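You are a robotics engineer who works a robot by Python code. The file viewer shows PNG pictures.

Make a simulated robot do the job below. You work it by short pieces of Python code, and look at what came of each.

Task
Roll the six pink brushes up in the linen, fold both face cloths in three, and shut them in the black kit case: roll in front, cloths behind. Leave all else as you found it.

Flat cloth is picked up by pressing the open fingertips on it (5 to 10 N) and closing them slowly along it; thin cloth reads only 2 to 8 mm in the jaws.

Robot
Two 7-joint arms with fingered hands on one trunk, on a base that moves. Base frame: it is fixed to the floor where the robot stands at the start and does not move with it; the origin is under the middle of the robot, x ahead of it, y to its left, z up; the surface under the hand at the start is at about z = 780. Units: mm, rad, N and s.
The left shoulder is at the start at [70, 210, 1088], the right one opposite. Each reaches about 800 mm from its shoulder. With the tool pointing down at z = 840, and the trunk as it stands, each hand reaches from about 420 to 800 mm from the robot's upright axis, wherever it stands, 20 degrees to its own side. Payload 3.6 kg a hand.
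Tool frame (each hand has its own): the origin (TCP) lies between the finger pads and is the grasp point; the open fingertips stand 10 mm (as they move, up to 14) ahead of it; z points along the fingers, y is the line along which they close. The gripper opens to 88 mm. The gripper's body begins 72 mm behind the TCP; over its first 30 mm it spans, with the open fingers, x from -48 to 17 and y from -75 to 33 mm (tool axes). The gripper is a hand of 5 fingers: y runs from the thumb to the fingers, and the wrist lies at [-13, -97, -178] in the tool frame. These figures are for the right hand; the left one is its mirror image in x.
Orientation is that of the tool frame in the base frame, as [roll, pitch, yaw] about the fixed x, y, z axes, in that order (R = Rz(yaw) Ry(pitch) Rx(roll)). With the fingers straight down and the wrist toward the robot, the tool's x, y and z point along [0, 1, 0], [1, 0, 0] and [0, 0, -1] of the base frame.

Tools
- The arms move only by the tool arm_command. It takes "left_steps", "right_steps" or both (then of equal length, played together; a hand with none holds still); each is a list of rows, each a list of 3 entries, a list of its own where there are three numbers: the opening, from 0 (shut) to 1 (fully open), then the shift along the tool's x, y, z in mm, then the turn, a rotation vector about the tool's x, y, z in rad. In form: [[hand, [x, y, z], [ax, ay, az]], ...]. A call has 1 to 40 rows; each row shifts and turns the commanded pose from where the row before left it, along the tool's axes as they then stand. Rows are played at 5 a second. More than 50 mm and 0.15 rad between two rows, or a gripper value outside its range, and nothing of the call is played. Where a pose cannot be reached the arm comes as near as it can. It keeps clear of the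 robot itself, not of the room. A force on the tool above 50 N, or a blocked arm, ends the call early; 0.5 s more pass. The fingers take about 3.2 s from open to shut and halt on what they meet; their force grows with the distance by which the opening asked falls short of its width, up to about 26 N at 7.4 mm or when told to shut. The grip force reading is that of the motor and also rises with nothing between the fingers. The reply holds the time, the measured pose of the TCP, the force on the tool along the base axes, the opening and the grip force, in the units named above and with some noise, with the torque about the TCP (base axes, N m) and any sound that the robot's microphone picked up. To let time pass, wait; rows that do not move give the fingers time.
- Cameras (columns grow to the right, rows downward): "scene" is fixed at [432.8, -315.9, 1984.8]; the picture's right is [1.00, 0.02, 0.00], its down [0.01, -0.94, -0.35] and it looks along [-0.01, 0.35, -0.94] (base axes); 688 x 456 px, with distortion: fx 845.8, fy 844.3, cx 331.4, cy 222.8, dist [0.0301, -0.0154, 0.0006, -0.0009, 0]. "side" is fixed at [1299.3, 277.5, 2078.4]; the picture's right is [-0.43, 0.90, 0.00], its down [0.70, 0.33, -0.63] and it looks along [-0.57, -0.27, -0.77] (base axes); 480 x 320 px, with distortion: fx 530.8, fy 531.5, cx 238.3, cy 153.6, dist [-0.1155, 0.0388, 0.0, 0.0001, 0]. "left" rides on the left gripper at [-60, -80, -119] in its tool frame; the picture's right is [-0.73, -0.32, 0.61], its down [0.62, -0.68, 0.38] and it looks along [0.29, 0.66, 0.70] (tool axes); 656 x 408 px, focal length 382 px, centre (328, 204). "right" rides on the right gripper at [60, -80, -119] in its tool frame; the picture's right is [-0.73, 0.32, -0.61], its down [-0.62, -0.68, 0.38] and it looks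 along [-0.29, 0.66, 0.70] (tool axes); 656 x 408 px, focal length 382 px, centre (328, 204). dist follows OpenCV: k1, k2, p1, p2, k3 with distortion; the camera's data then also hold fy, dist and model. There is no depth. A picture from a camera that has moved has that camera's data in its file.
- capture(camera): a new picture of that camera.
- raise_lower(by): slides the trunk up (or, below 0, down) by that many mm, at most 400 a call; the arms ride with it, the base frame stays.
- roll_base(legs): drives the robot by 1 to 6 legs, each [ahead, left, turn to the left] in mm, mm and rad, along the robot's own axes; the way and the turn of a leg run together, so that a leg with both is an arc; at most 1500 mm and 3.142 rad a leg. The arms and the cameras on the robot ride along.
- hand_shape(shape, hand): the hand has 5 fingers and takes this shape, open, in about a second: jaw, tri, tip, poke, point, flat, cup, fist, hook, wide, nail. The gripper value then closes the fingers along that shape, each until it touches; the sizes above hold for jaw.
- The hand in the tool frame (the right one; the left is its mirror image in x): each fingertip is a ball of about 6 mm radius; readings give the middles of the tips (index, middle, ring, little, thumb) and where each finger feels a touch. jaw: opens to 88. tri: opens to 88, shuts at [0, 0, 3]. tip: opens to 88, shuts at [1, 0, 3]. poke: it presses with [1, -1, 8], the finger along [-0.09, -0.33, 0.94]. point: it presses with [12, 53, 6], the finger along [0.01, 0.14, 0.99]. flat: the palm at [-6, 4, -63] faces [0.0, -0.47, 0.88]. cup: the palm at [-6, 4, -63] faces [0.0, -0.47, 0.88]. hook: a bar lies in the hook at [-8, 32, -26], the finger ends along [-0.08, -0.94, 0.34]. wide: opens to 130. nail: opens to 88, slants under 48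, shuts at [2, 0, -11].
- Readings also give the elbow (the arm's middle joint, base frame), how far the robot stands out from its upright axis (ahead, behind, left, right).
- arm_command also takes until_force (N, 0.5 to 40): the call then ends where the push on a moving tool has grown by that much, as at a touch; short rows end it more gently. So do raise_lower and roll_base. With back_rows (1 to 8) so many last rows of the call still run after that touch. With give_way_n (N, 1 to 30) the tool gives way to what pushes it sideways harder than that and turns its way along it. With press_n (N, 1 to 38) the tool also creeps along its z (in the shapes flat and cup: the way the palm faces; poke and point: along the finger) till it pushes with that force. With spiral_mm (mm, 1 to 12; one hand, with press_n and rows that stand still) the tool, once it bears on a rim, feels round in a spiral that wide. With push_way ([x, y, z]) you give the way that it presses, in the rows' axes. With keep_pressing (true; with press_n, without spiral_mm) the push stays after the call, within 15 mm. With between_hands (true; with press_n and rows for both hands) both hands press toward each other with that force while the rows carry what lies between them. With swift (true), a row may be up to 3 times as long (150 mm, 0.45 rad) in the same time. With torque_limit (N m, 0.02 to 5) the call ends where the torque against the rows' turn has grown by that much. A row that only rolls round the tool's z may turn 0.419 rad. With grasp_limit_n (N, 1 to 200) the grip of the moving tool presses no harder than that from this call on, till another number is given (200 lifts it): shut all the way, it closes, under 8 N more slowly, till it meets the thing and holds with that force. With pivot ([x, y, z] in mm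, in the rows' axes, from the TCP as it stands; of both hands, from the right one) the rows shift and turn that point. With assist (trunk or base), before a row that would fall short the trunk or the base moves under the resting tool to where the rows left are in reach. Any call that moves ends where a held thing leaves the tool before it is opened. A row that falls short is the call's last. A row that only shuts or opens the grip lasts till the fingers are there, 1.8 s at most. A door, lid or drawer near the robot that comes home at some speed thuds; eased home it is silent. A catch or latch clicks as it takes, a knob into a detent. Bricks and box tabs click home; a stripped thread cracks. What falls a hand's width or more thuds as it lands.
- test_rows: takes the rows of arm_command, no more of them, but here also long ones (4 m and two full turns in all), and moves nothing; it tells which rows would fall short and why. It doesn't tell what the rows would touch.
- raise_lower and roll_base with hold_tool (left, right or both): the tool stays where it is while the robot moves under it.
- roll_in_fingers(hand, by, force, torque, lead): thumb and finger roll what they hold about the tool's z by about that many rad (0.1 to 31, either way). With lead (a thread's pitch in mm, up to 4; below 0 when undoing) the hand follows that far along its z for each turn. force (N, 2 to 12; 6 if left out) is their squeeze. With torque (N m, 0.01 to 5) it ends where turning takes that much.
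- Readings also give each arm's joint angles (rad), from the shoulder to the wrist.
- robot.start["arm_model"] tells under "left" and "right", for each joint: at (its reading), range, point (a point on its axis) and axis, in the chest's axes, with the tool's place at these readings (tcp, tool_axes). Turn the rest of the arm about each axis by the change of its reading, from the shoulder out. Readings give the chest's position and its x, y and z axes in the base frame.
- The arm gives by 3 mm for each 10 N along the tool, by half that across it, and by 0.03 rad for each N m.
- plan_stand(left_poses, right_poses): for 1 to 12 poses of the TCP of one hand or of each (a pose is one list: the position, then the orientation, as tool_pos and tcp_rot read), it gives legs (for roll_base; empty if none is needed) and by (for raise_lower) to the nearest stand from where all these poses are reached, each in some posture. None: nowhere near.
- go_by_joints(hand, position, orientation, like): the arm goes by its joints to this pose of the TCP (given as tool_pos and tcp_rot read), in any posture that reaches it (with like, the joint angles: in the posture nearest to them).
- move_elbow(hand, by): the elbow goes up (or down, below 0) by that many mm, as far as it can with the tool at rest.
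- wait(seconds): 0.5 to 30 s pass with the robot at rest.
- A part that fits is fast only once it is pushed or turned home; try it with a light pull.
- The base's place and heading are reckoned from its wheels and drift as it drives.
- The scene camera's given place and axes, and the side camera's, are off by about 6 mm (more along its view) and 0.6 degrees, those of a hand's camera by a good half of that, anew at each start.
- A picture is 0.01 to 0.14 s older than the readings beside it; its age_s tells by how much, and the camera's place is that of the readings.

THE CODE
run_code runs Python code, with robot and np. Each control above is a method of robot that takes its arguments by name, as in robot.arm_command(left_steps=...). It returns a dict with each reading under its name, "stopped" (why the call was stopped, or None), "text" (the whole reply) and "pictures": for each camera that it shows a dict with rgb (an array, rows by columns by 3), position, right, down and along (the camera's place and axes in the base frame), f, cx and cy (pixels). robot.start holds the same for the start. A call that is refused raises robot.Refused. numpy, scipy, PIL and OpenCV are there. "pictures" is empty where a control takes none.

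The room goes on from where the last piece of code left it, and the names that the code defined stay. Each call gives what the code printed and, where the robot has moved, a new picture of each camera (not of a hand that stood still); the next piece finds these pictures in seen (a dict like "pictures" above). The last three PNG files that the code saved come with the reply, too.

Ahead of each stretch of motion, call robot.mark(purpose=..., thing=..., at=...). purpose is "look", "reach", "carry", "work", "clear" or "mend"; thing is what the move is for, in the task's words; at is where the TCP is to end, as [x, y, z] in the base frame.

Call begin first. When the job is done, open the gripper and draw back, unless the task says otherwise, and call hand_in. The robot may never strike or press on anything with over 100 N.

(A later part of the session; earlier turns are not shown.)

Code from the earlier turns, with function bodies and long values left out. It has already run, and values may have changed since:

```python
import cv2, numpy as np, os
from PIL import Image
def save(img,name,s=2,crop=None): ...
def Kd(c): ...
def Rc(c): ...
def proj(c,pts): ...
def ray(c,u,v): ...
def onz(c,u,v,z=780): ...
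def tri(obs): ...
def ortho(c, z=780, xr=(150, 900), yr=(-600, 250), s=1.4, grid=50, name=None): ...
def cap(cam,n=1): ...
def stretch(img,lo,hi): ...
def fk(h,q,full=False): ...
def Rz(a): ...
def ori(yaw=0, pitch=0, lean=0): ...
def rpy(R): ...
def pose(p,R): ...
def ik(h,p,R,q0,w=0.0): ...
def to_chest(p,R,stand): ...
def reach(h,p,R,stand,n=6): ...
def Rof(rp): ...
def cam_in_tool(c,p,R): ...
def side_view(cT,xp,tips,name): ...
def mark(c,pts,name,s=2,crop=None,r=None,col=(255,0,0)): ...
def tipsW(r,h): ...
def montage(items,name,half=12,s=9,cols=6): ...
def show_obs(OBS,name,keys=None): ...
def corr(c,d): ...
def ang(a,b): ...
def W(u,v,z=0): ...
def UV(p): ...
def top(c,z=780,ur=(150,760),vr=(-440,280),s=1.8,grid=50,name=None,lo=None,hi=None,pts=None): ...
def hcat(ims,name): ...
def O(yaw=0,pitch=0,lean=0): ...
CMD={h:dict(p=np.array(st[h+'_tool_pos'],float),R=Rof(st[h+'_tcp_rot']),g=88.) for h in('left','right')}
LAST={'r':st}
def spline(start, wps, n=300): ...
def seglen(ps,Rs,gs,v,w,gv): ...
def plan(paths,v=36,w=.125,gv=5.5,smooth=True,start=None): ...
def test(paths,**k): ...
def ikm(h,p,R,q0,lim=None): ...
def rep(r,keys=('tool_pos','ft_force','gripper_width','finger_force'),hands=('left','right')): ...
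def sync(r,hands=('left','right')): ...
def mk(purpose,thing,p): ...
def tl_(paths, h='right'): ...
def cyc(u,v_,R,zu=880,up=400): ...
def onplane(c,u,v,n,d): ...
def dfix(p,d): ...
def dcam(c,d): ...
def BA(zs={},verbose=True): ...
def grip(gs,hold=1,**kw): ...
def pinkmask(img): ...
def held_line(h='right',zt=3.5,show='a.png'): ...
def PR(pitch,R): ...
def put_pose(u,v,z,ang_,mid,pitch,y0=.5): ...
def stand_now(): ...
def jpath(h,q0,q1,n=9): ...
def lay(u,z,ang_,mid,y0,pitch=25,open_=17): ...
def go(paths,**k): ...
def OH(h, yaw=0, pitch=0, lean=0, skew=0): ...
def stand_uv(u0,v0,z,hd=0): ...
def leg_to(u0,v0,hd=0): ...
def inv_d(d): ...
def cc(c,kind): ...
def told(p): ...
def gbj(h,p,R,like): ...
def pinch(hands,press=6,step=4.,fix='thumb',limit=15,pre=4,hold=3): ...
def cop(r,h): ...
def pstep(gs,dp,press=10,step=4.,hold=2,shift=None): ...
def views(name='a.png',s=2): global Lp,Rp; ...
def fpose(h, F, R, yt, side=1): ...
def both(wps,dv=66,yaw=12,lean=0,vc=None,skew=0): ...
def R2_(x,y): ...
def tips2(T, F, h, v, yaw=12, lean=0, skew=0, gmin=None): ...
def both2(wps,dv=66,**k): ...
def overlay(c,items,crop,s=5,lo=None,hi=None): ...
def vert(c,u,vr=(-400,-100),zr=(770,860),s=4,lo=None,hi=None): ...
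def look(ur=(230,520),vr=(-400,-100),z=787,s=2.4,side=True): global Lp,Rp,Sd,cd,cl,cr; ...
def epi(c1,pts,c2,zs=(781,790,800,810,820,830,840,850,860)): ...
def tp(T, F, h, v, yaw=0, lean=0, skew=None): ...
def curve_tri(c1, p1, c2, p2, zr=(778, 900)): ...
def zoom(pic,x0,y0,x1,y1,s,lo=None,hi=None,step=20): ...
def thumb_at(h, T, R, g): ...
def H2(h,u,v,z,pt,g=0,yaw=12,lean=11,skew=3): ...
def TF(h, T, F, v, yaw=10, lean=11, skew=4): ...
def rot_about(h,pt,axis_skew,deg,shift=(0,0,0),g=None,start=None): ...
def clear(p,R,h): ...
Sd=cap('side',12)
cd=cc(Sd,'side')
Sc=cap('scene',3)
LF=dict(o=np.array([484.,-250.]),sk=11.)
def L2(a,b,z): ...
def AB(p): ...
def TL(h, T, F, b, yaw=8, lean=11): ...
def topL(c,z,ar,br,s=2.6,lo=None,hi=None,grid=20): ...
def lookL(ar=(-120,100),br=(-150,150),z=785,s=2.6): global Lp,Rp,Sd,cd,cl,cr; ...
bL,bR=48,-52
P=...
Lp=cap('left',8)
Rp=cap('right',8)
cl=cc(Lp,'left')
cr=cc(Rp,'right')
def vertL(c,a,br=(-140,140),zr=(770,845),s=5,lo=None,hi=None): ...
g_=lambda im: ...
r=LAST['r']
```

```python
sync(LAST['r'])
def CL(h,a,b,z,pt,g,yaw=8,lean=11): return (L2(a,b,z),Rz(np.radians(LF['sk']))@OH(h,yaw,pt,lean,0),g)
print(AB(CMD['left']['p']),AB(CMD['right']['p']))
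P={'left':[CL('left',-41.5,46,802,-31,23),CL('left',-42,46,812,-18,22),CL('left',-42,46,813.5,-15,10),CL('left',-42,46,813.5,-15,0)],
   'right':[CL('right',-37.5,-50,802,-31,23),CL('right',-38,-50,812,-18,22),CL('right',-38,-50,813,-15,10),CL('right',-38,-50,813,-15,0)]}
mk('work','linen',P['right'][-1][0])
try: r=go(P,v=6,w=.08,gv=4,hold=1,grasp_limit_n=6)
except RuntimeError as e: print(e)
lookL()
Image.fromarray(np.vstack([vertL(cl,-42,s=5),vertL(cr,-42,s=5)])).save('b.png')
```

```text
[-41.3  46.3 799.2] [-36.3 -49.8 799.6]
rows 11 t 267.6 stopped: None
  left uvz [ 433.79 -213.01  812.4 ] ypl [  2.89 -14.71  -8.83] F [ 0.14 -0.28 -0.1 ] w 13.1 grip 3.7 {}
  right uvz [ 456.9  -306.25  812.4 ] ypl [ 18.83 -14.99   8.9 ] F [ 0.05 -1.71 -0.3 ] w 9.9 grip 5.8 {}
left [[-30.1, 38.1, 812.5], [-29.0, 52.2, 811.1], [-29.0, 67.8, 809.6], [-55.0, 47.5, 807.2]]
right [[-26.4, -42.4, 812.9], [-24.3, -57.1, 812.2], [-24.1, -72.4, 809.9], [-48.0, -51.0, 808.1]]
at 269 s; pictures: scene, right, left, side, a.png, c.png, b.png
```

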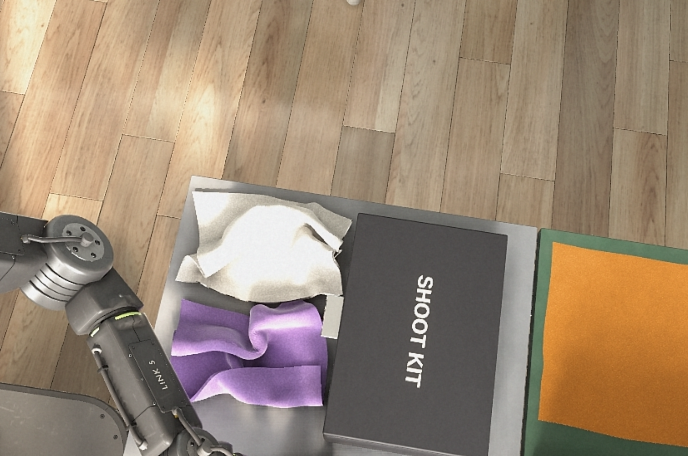

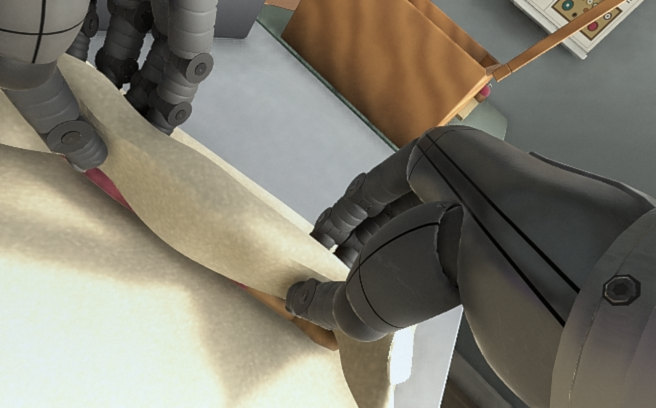

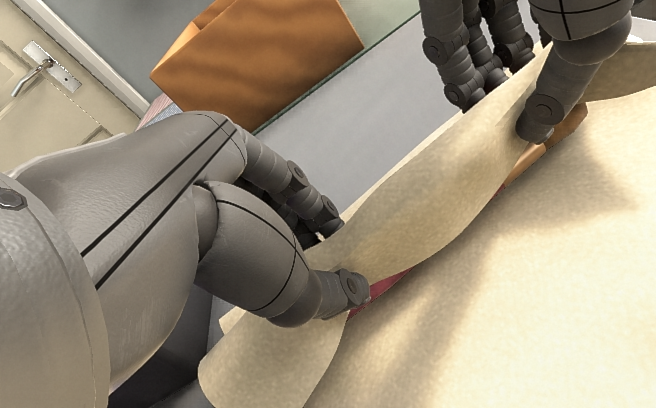

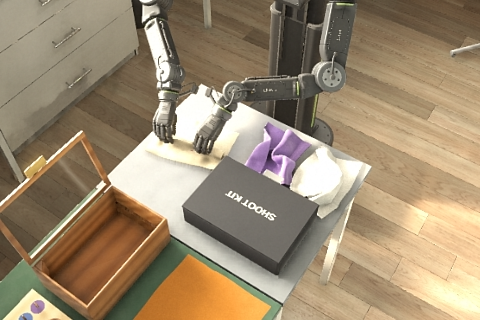

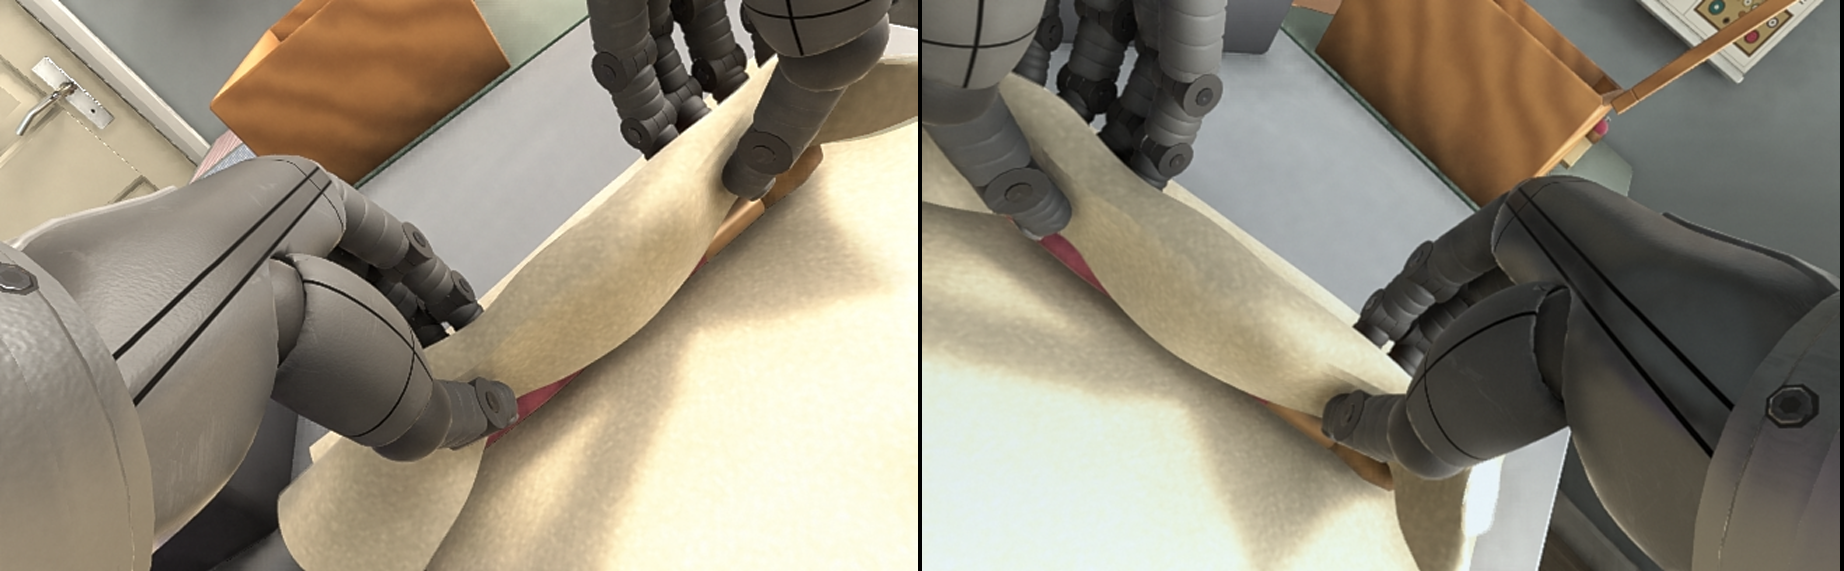

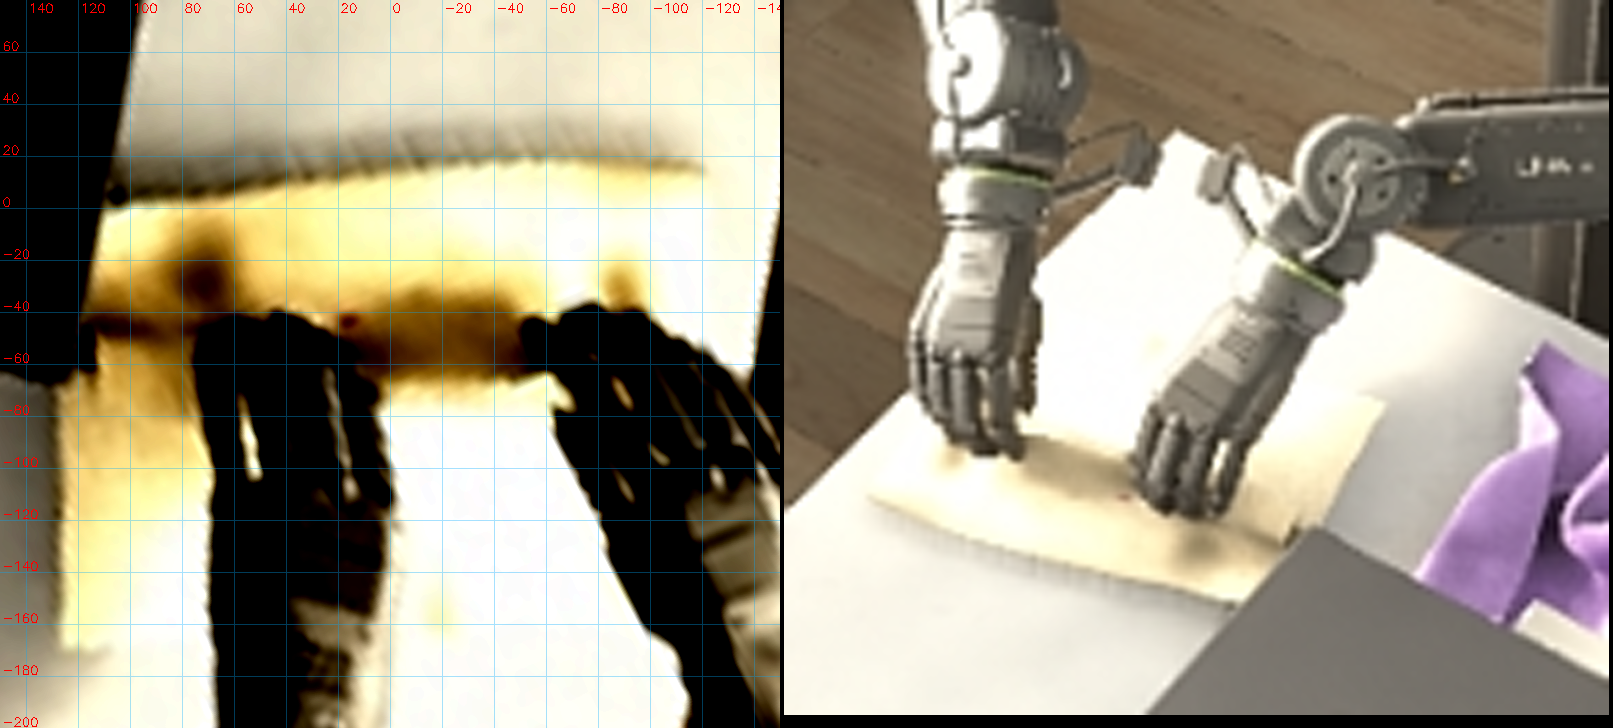

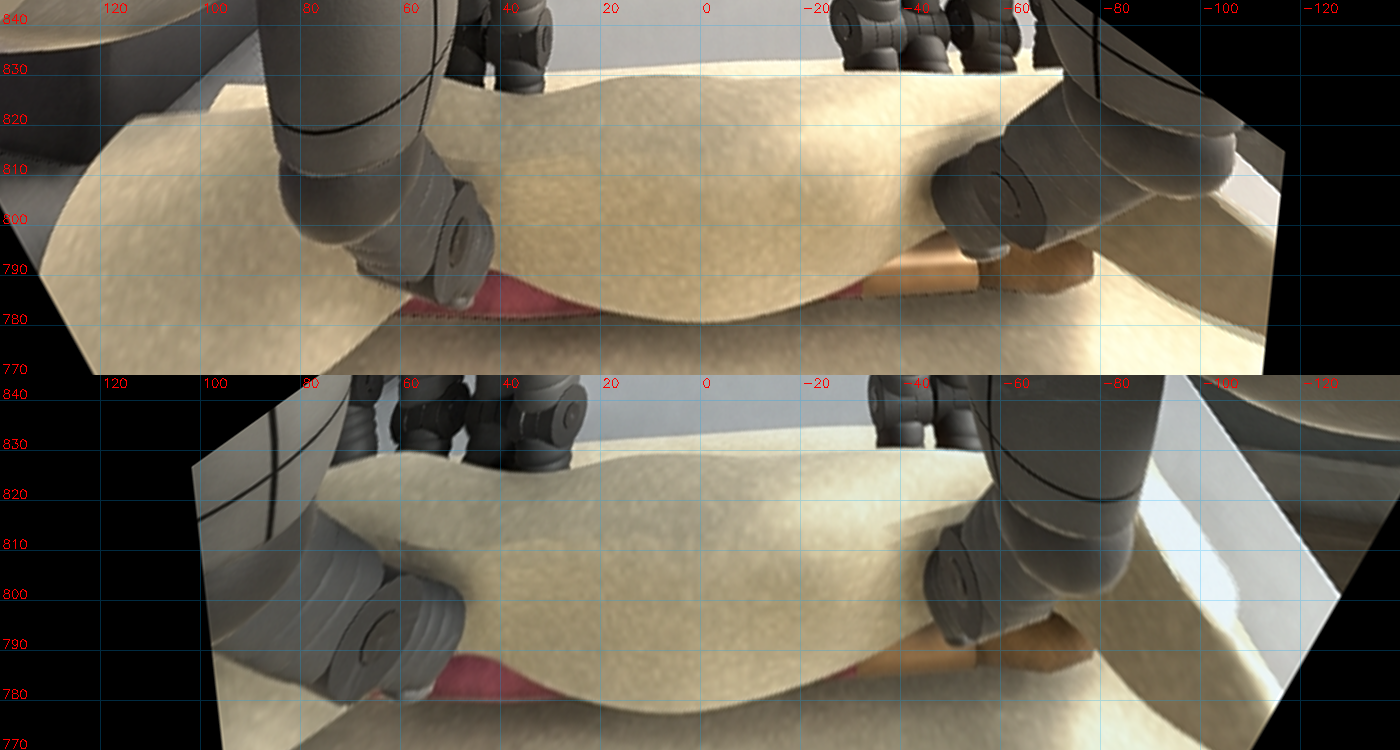

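```python
sync(LAST['r'])
P={'left':[CL('left',-56,46,813,-22,0),CL('left',-68,46,805,-28,0),CL('left',-75,46,796.5,-30,0)],
   'right':[CL('right',-53,-50,813,-22,0),CL('right',-65,-50,805,-28,0),CL('right',-72,-50,796,-30,0)]}
mk('work','linen',P['right'][-1][0])
try: r=go(P,v=7,w=.06)
except RuntimeError as e: print(e)
lookL()
Image.fromarray(np.vstack([vertL(cl,-78,s=5),vertL(cr,-78,s=5)])).save('b.png')
```

```text
rows 6 t 270.5 stopped: None
  left uvz [ 400.65 -219.26  797.8 ] ypl [  1.7  -29.9   -6.48] F [0.78 0.21 4.6 ] w 9.0 grip 3.8 {'left_touch': [[-6.8, 6.2, 2.1], None, None, None, None]}
  right uvz [ 422.25 -313.33  798.4 ] ypl [ 20.21 -29.72   6.6 ] F [-0.39 -2.18  5.  ] w 9.9 grip 6.3 {}
left [[-66.2, 38.4, 799.5], [-64.0, 52.9, 799.7], [-64.2, 68.5, 798.5], [-86.8, 46.8, 788.5]]
right [[-61.6, -43.1, 802.8], [-61.6, -57.4, 801.0], [-62.7, -71.0, 799.1], [-80.8, -51.8, 791.7]]
at 271 s; pictures: scene, right, left, side, a.png, c.png, b.png
```

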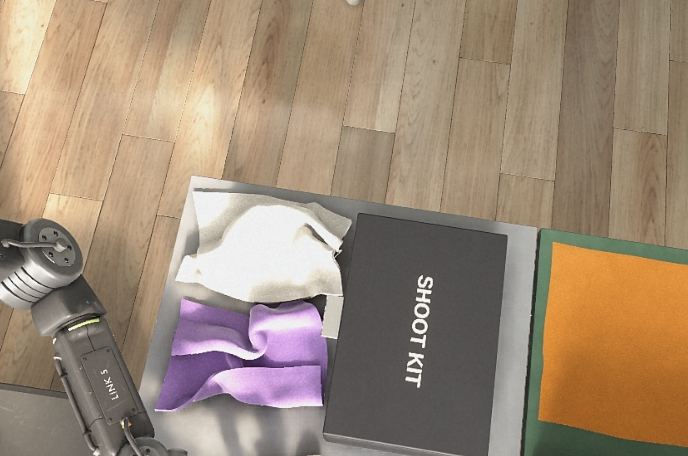

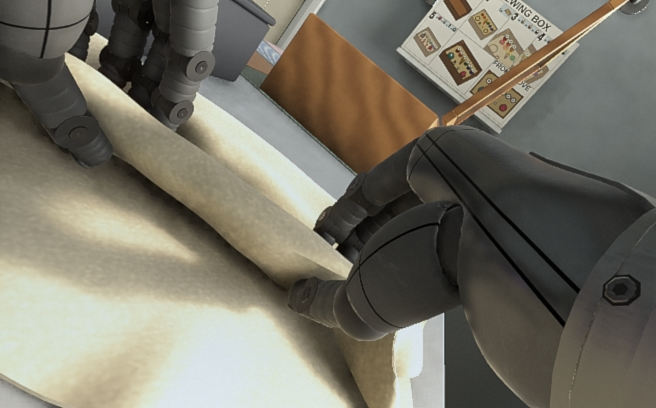

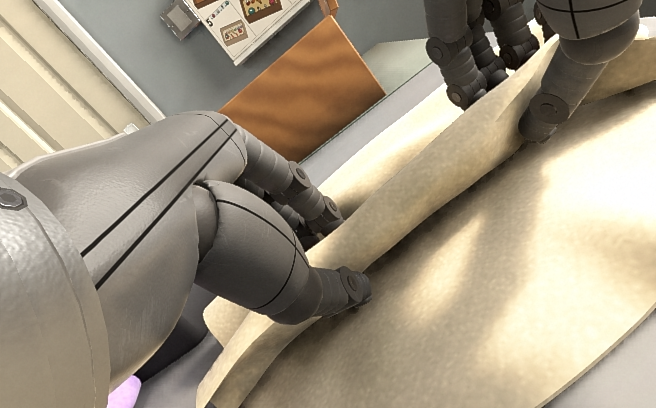

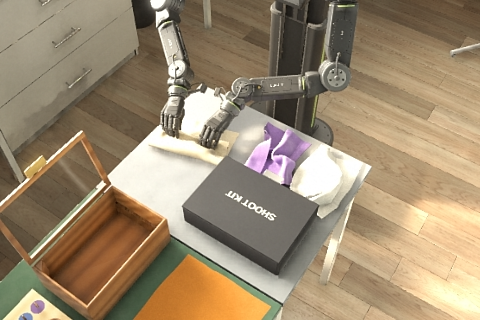

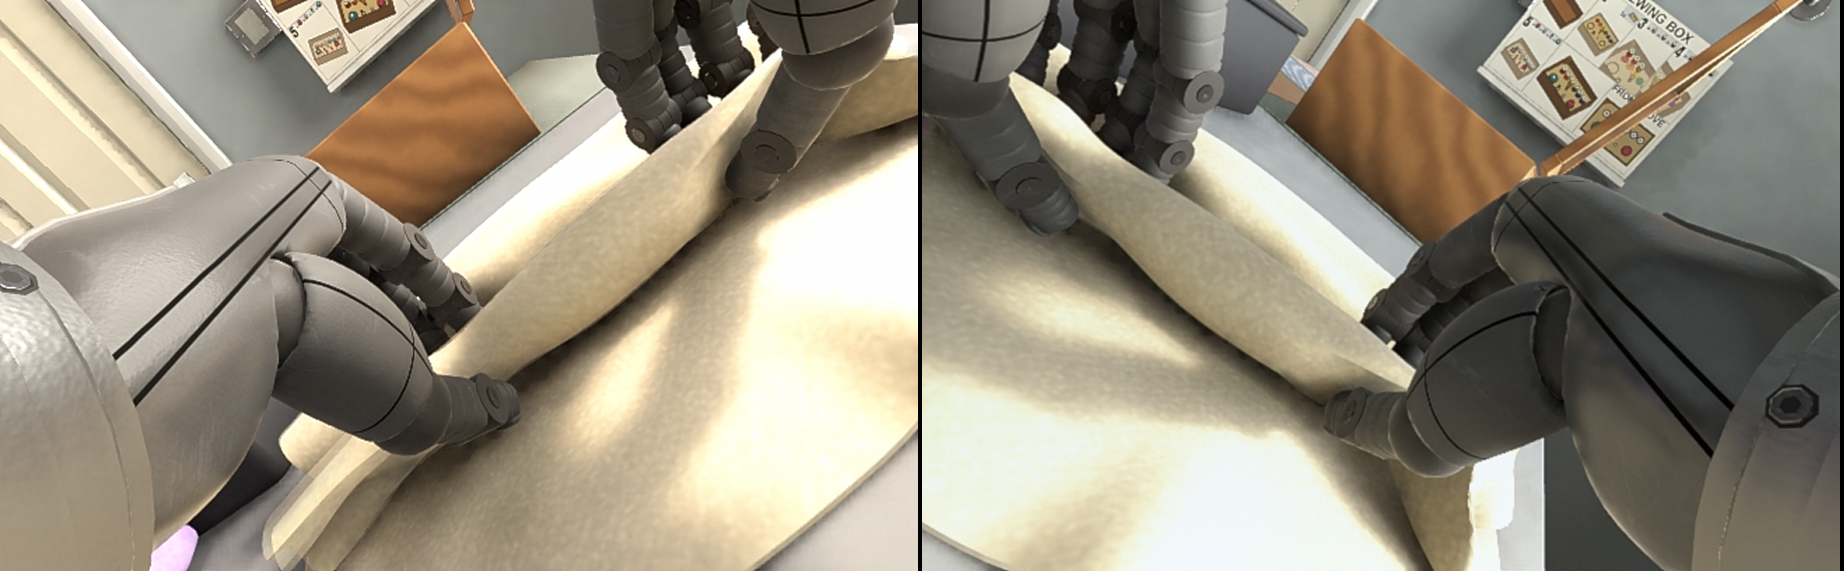

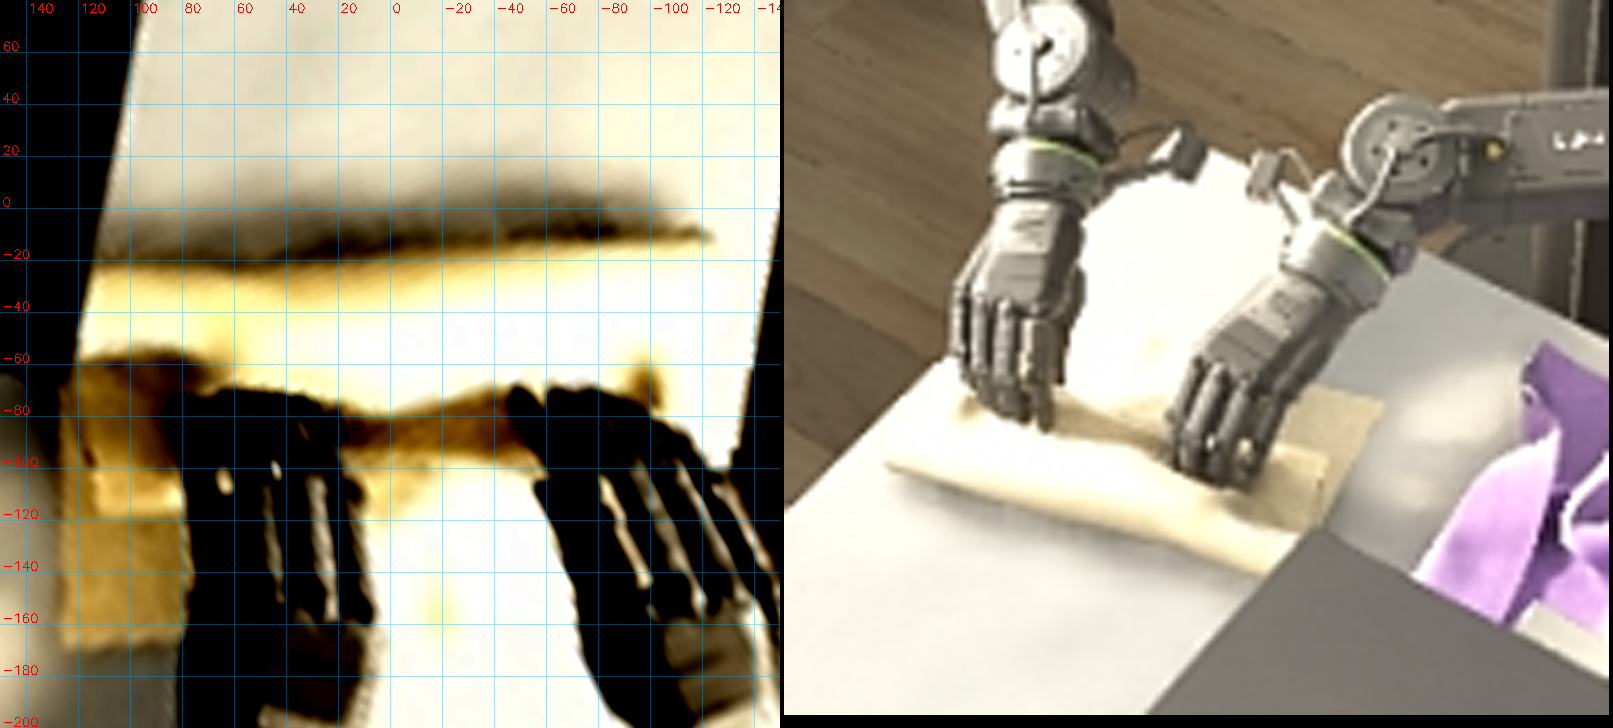

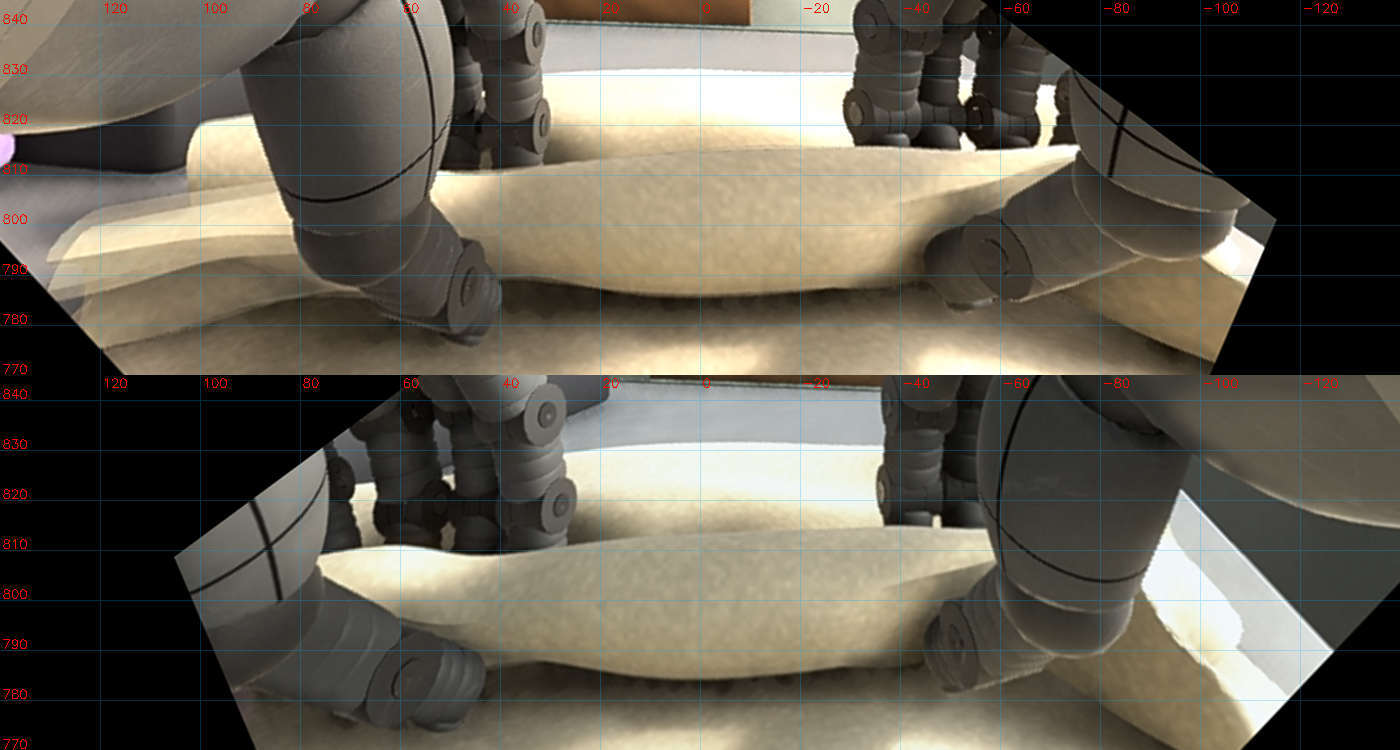

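```python
r=LAST['r'];print(AB(CMD['left']['p']),AB(CMD['right']['p']))
CMD['left']['g']=10;CMD['right']['g']=10
P={'left':[TL('left',(-97,789.5),(-68,803),47),TL('left',(-112,790),(-74,804.5),47),TL('left',(-125,792),(-78,808),47)],
   'right':[TL('right',(-93,790),(-65,804),-52),TL('right',(-108,790),(-71,805),-52),TL('right',(-121,792),(-75,808.5),-52)]}
mk('work','linen',P['right'][-1][0])
try: r=go(P,v=7,w=.06,gv=4.5)
except RuntimeError as e: print(e)
lookL(ar=(-180,40))
Image.fromarray(np.vstack([vertL(cl,-84,s=5),vertL(cr,-84,s=5)])).save('b.png')
```

```text
[-75.   46.  796.5] [-72. -50. 796.]
rows 7 t 273.4 stopped: None
  left uvz [ 375.04 -225.93  802.5 ] ypl [  2.58 -18.81  -8.48] F [0.14 0.42 0.2 ] w 35.4 grip 0.1 {}
  right uvz [ 395.86 -317.38  802.4 ] ypl [ 19.4  -19.61   8.4 ] F [-0.38 -1.57 -1.  ] w 36.6 grip 0.1 {}
left [[-79.4, 35.2, 808.2], [-75.3, 49.5, 805.7], [-74.4, 63.7, 807.3], [-125.0, 47.3, 792.0]]
right [[-75.8, -40.9, 808.6], [-74.8, -54.1, 806.7], [-72.5, -68.4, 807.5], [-121.2, -52.9, 791.8]]
at 273 s; pictures: scene, right, left, side, a.png, c.png, b.png
```

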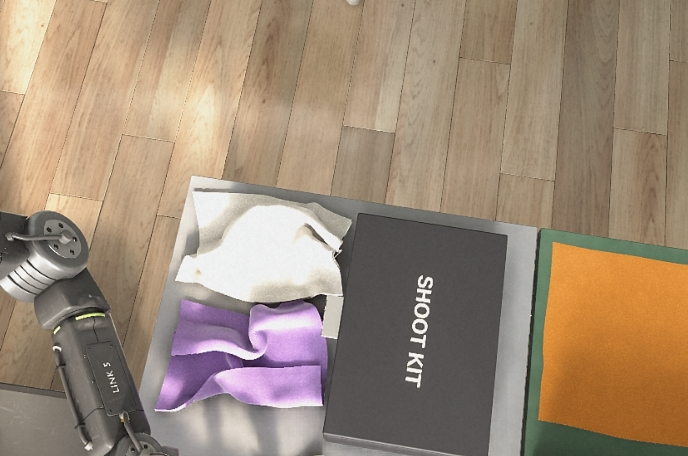

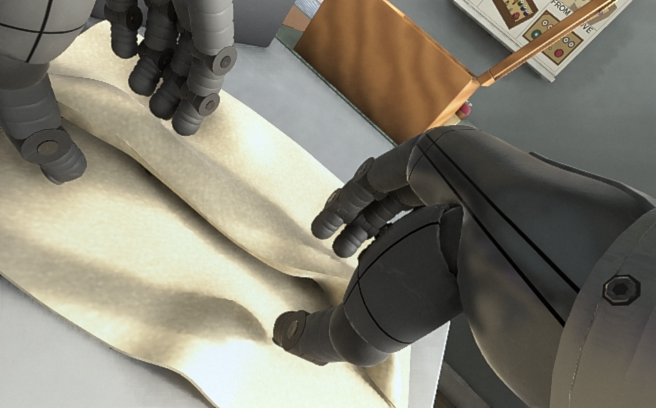

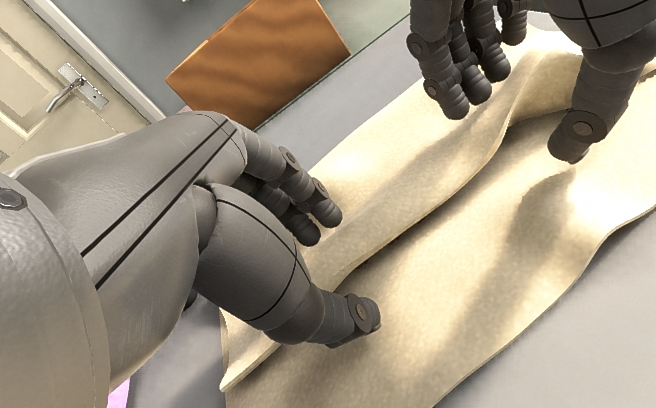

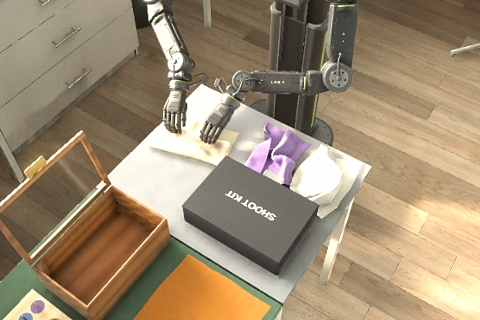

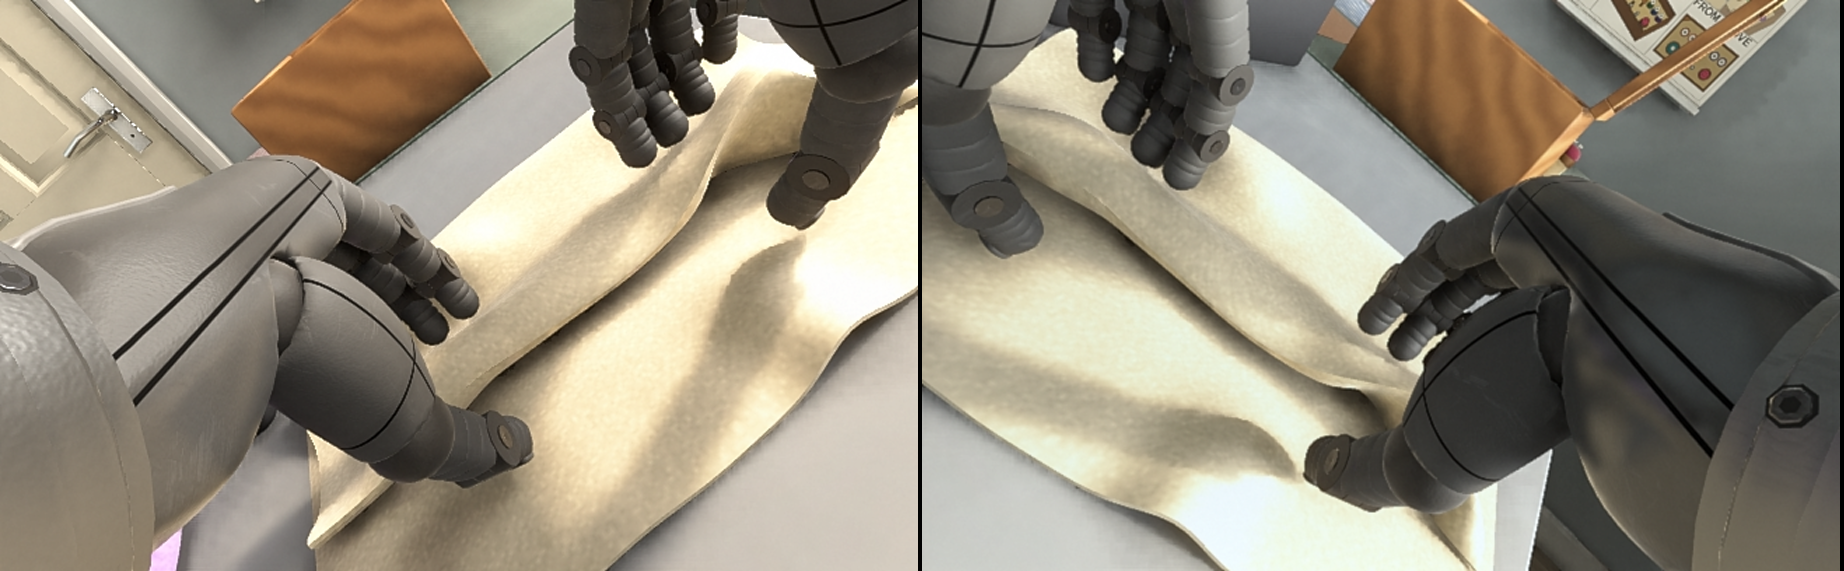

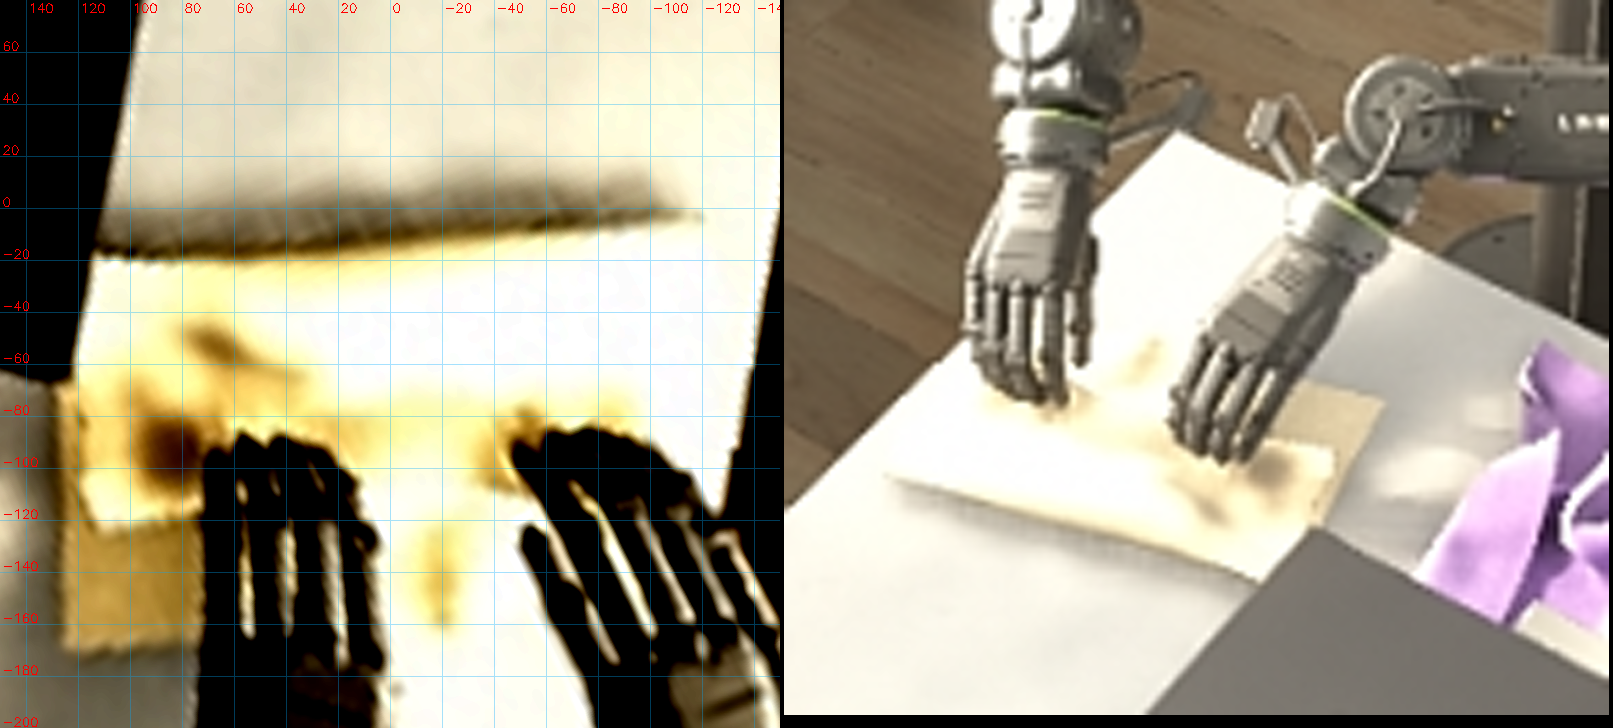

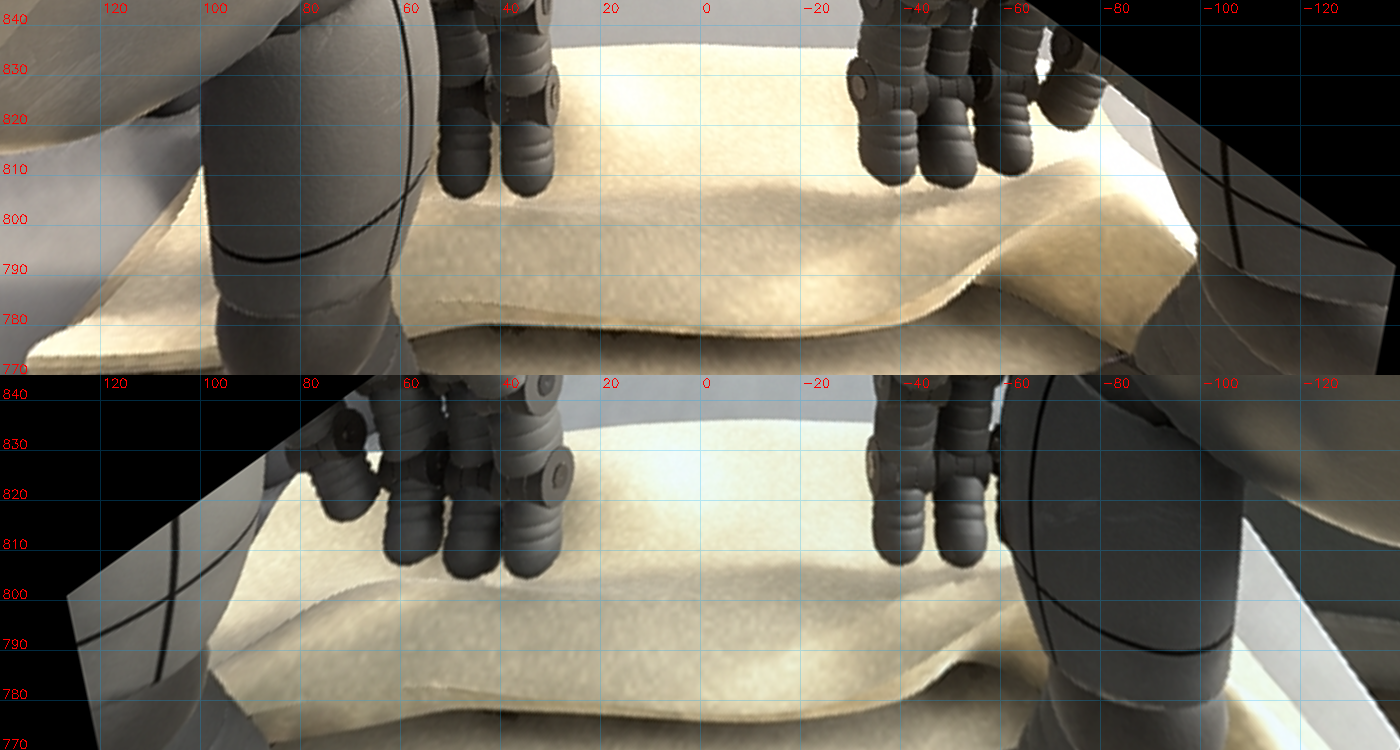

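```python
Lp=cap('left',6);Rp=cap('right',6);cl=cc(Lp,'left');cr=cc(Rp,'right')
hcat([topL(cl,783,(-200,20),(-150,150),3),topL(cr,783,(-200,20),(-150,150),3)],'a.png')
print(AB(cl['position']),AB(cr['position']))
hcat([cv2.resize(Lp['rgb'][20:408,190:656],None,fx=2.1,fy=2.1,interpolation=cv2.INTER_CUBIC),cv2.resize(Rp['rgb'][20:408,0:450],None,fx=2.1,fy=2.1,interpolation=cv2.INTER_CUBIC)],'b.png')
```

```text
[-229.4   23.5  898.5] [-224.7  -25.5  898.5]
at 273 s; pictures: a.png, b.png
```

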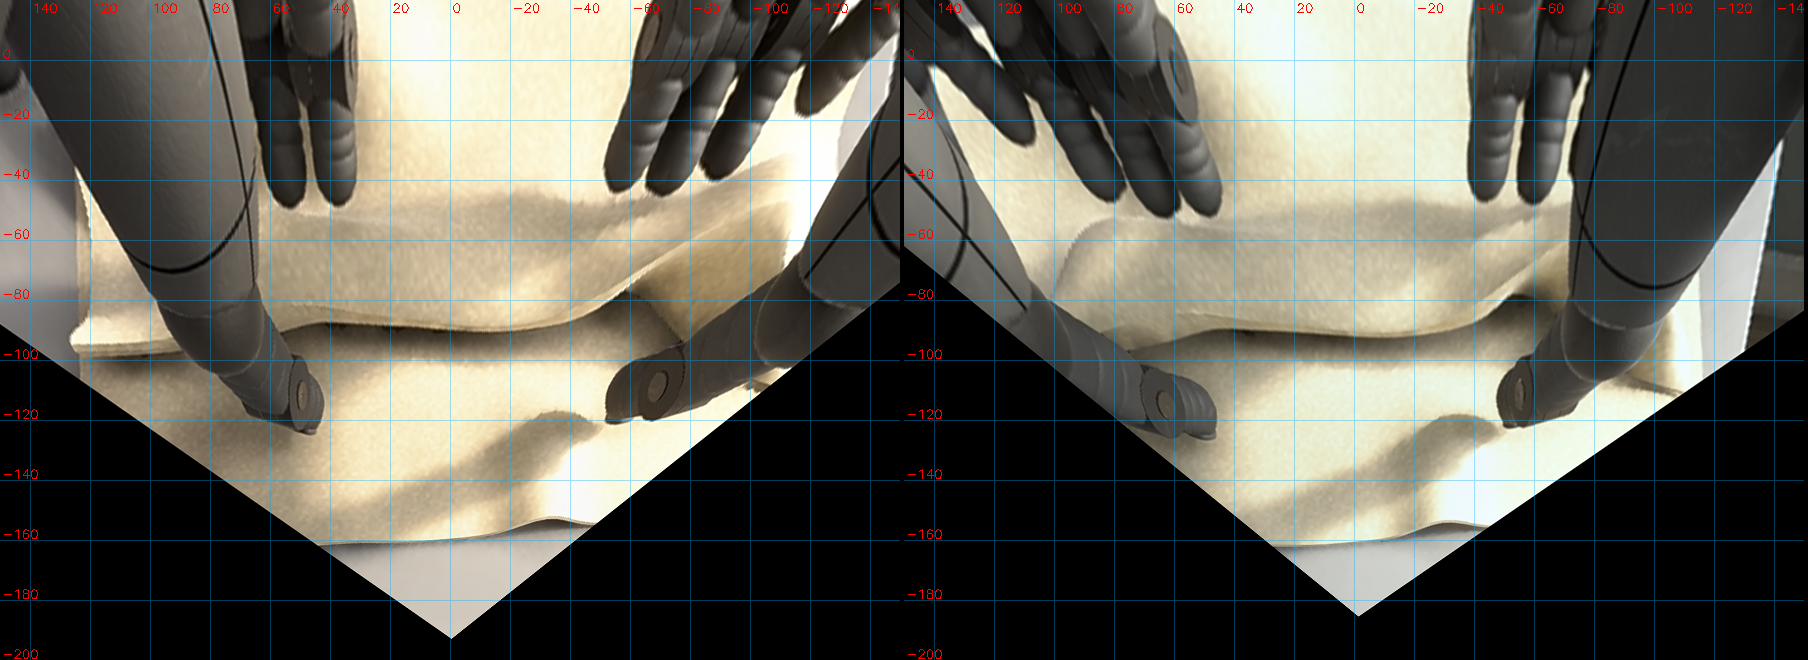

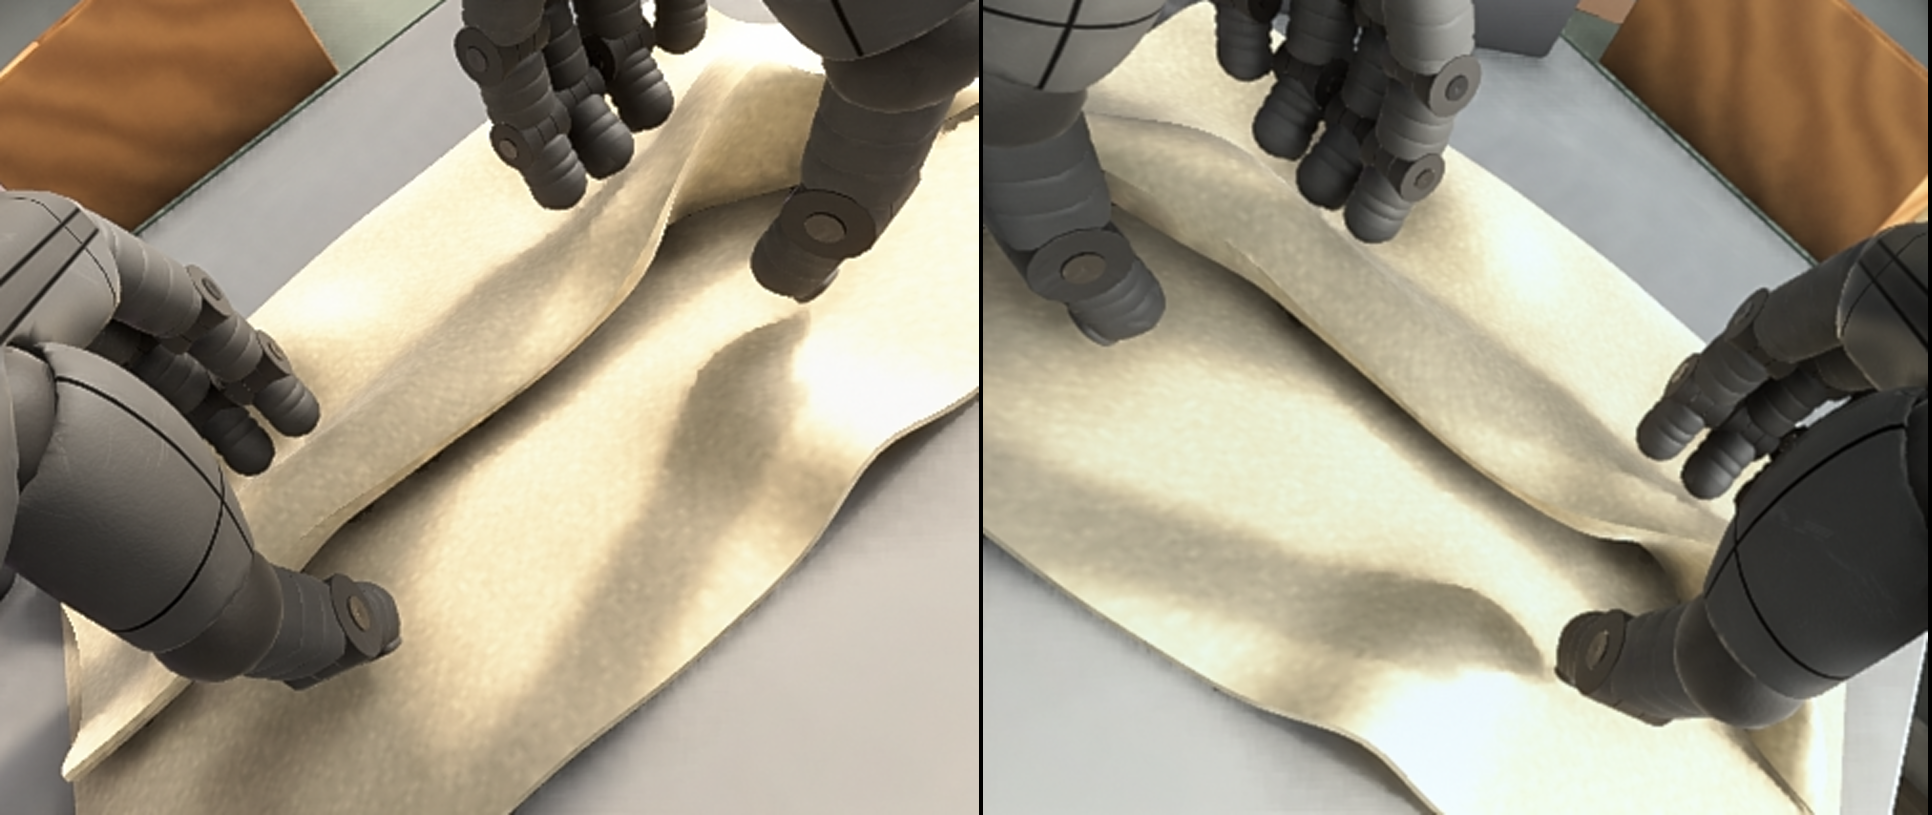

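```python
bL,bR=54,-38
P={'left':[TL('left',(-130,797),(-98,812),bL),TL('left',(-130,788),(-101,794.3),bL)],
   'right':[TL('right',(-129,797),(-96,812),bR),TL('right',(-130,788),(-100,794.3),bR)]}
mk('work','linen',P['right'][-1][0])
r=go(P,v=6,w=.06,gv=4.5)
lookL(ar=(-180,40))
Image.fromarray(np.vstack([vertL(cl,-100,s=5),vertL(cr,-100,s=5)])).save('c.png')
```

```text
rows 8 t 276.2 stopped: None
  left uvz [ 359.95 -220.85  794.3 ] ypl [  2.81 -12.59  -9.4 ] F [0.08 0.11 0.8 ] w 18.2 grip 0.1 {}
  right uvz [ 377.85 -308.18  794.3 ] ypl [ 19.12 -12.02   9.37] F [-0.25 -1.05  1.2 ] w 18.4 grip 0.2 {}
left [[-102.1, 44.7, 794.6], [-99.7, 58.0, 793.1], [-98.3, 72.2, 794.3], [-130.0, 53.8, 789.7]]
right [[-100.5, -29.7, 794.2], [-97.1, -42.2, 792.5], [-95.9, -57.5, 794.1], [-129.2, -38.9, 789.8]]
at 276 s; pictures: scene, right, left, side, a.png, b.png, c.png
```

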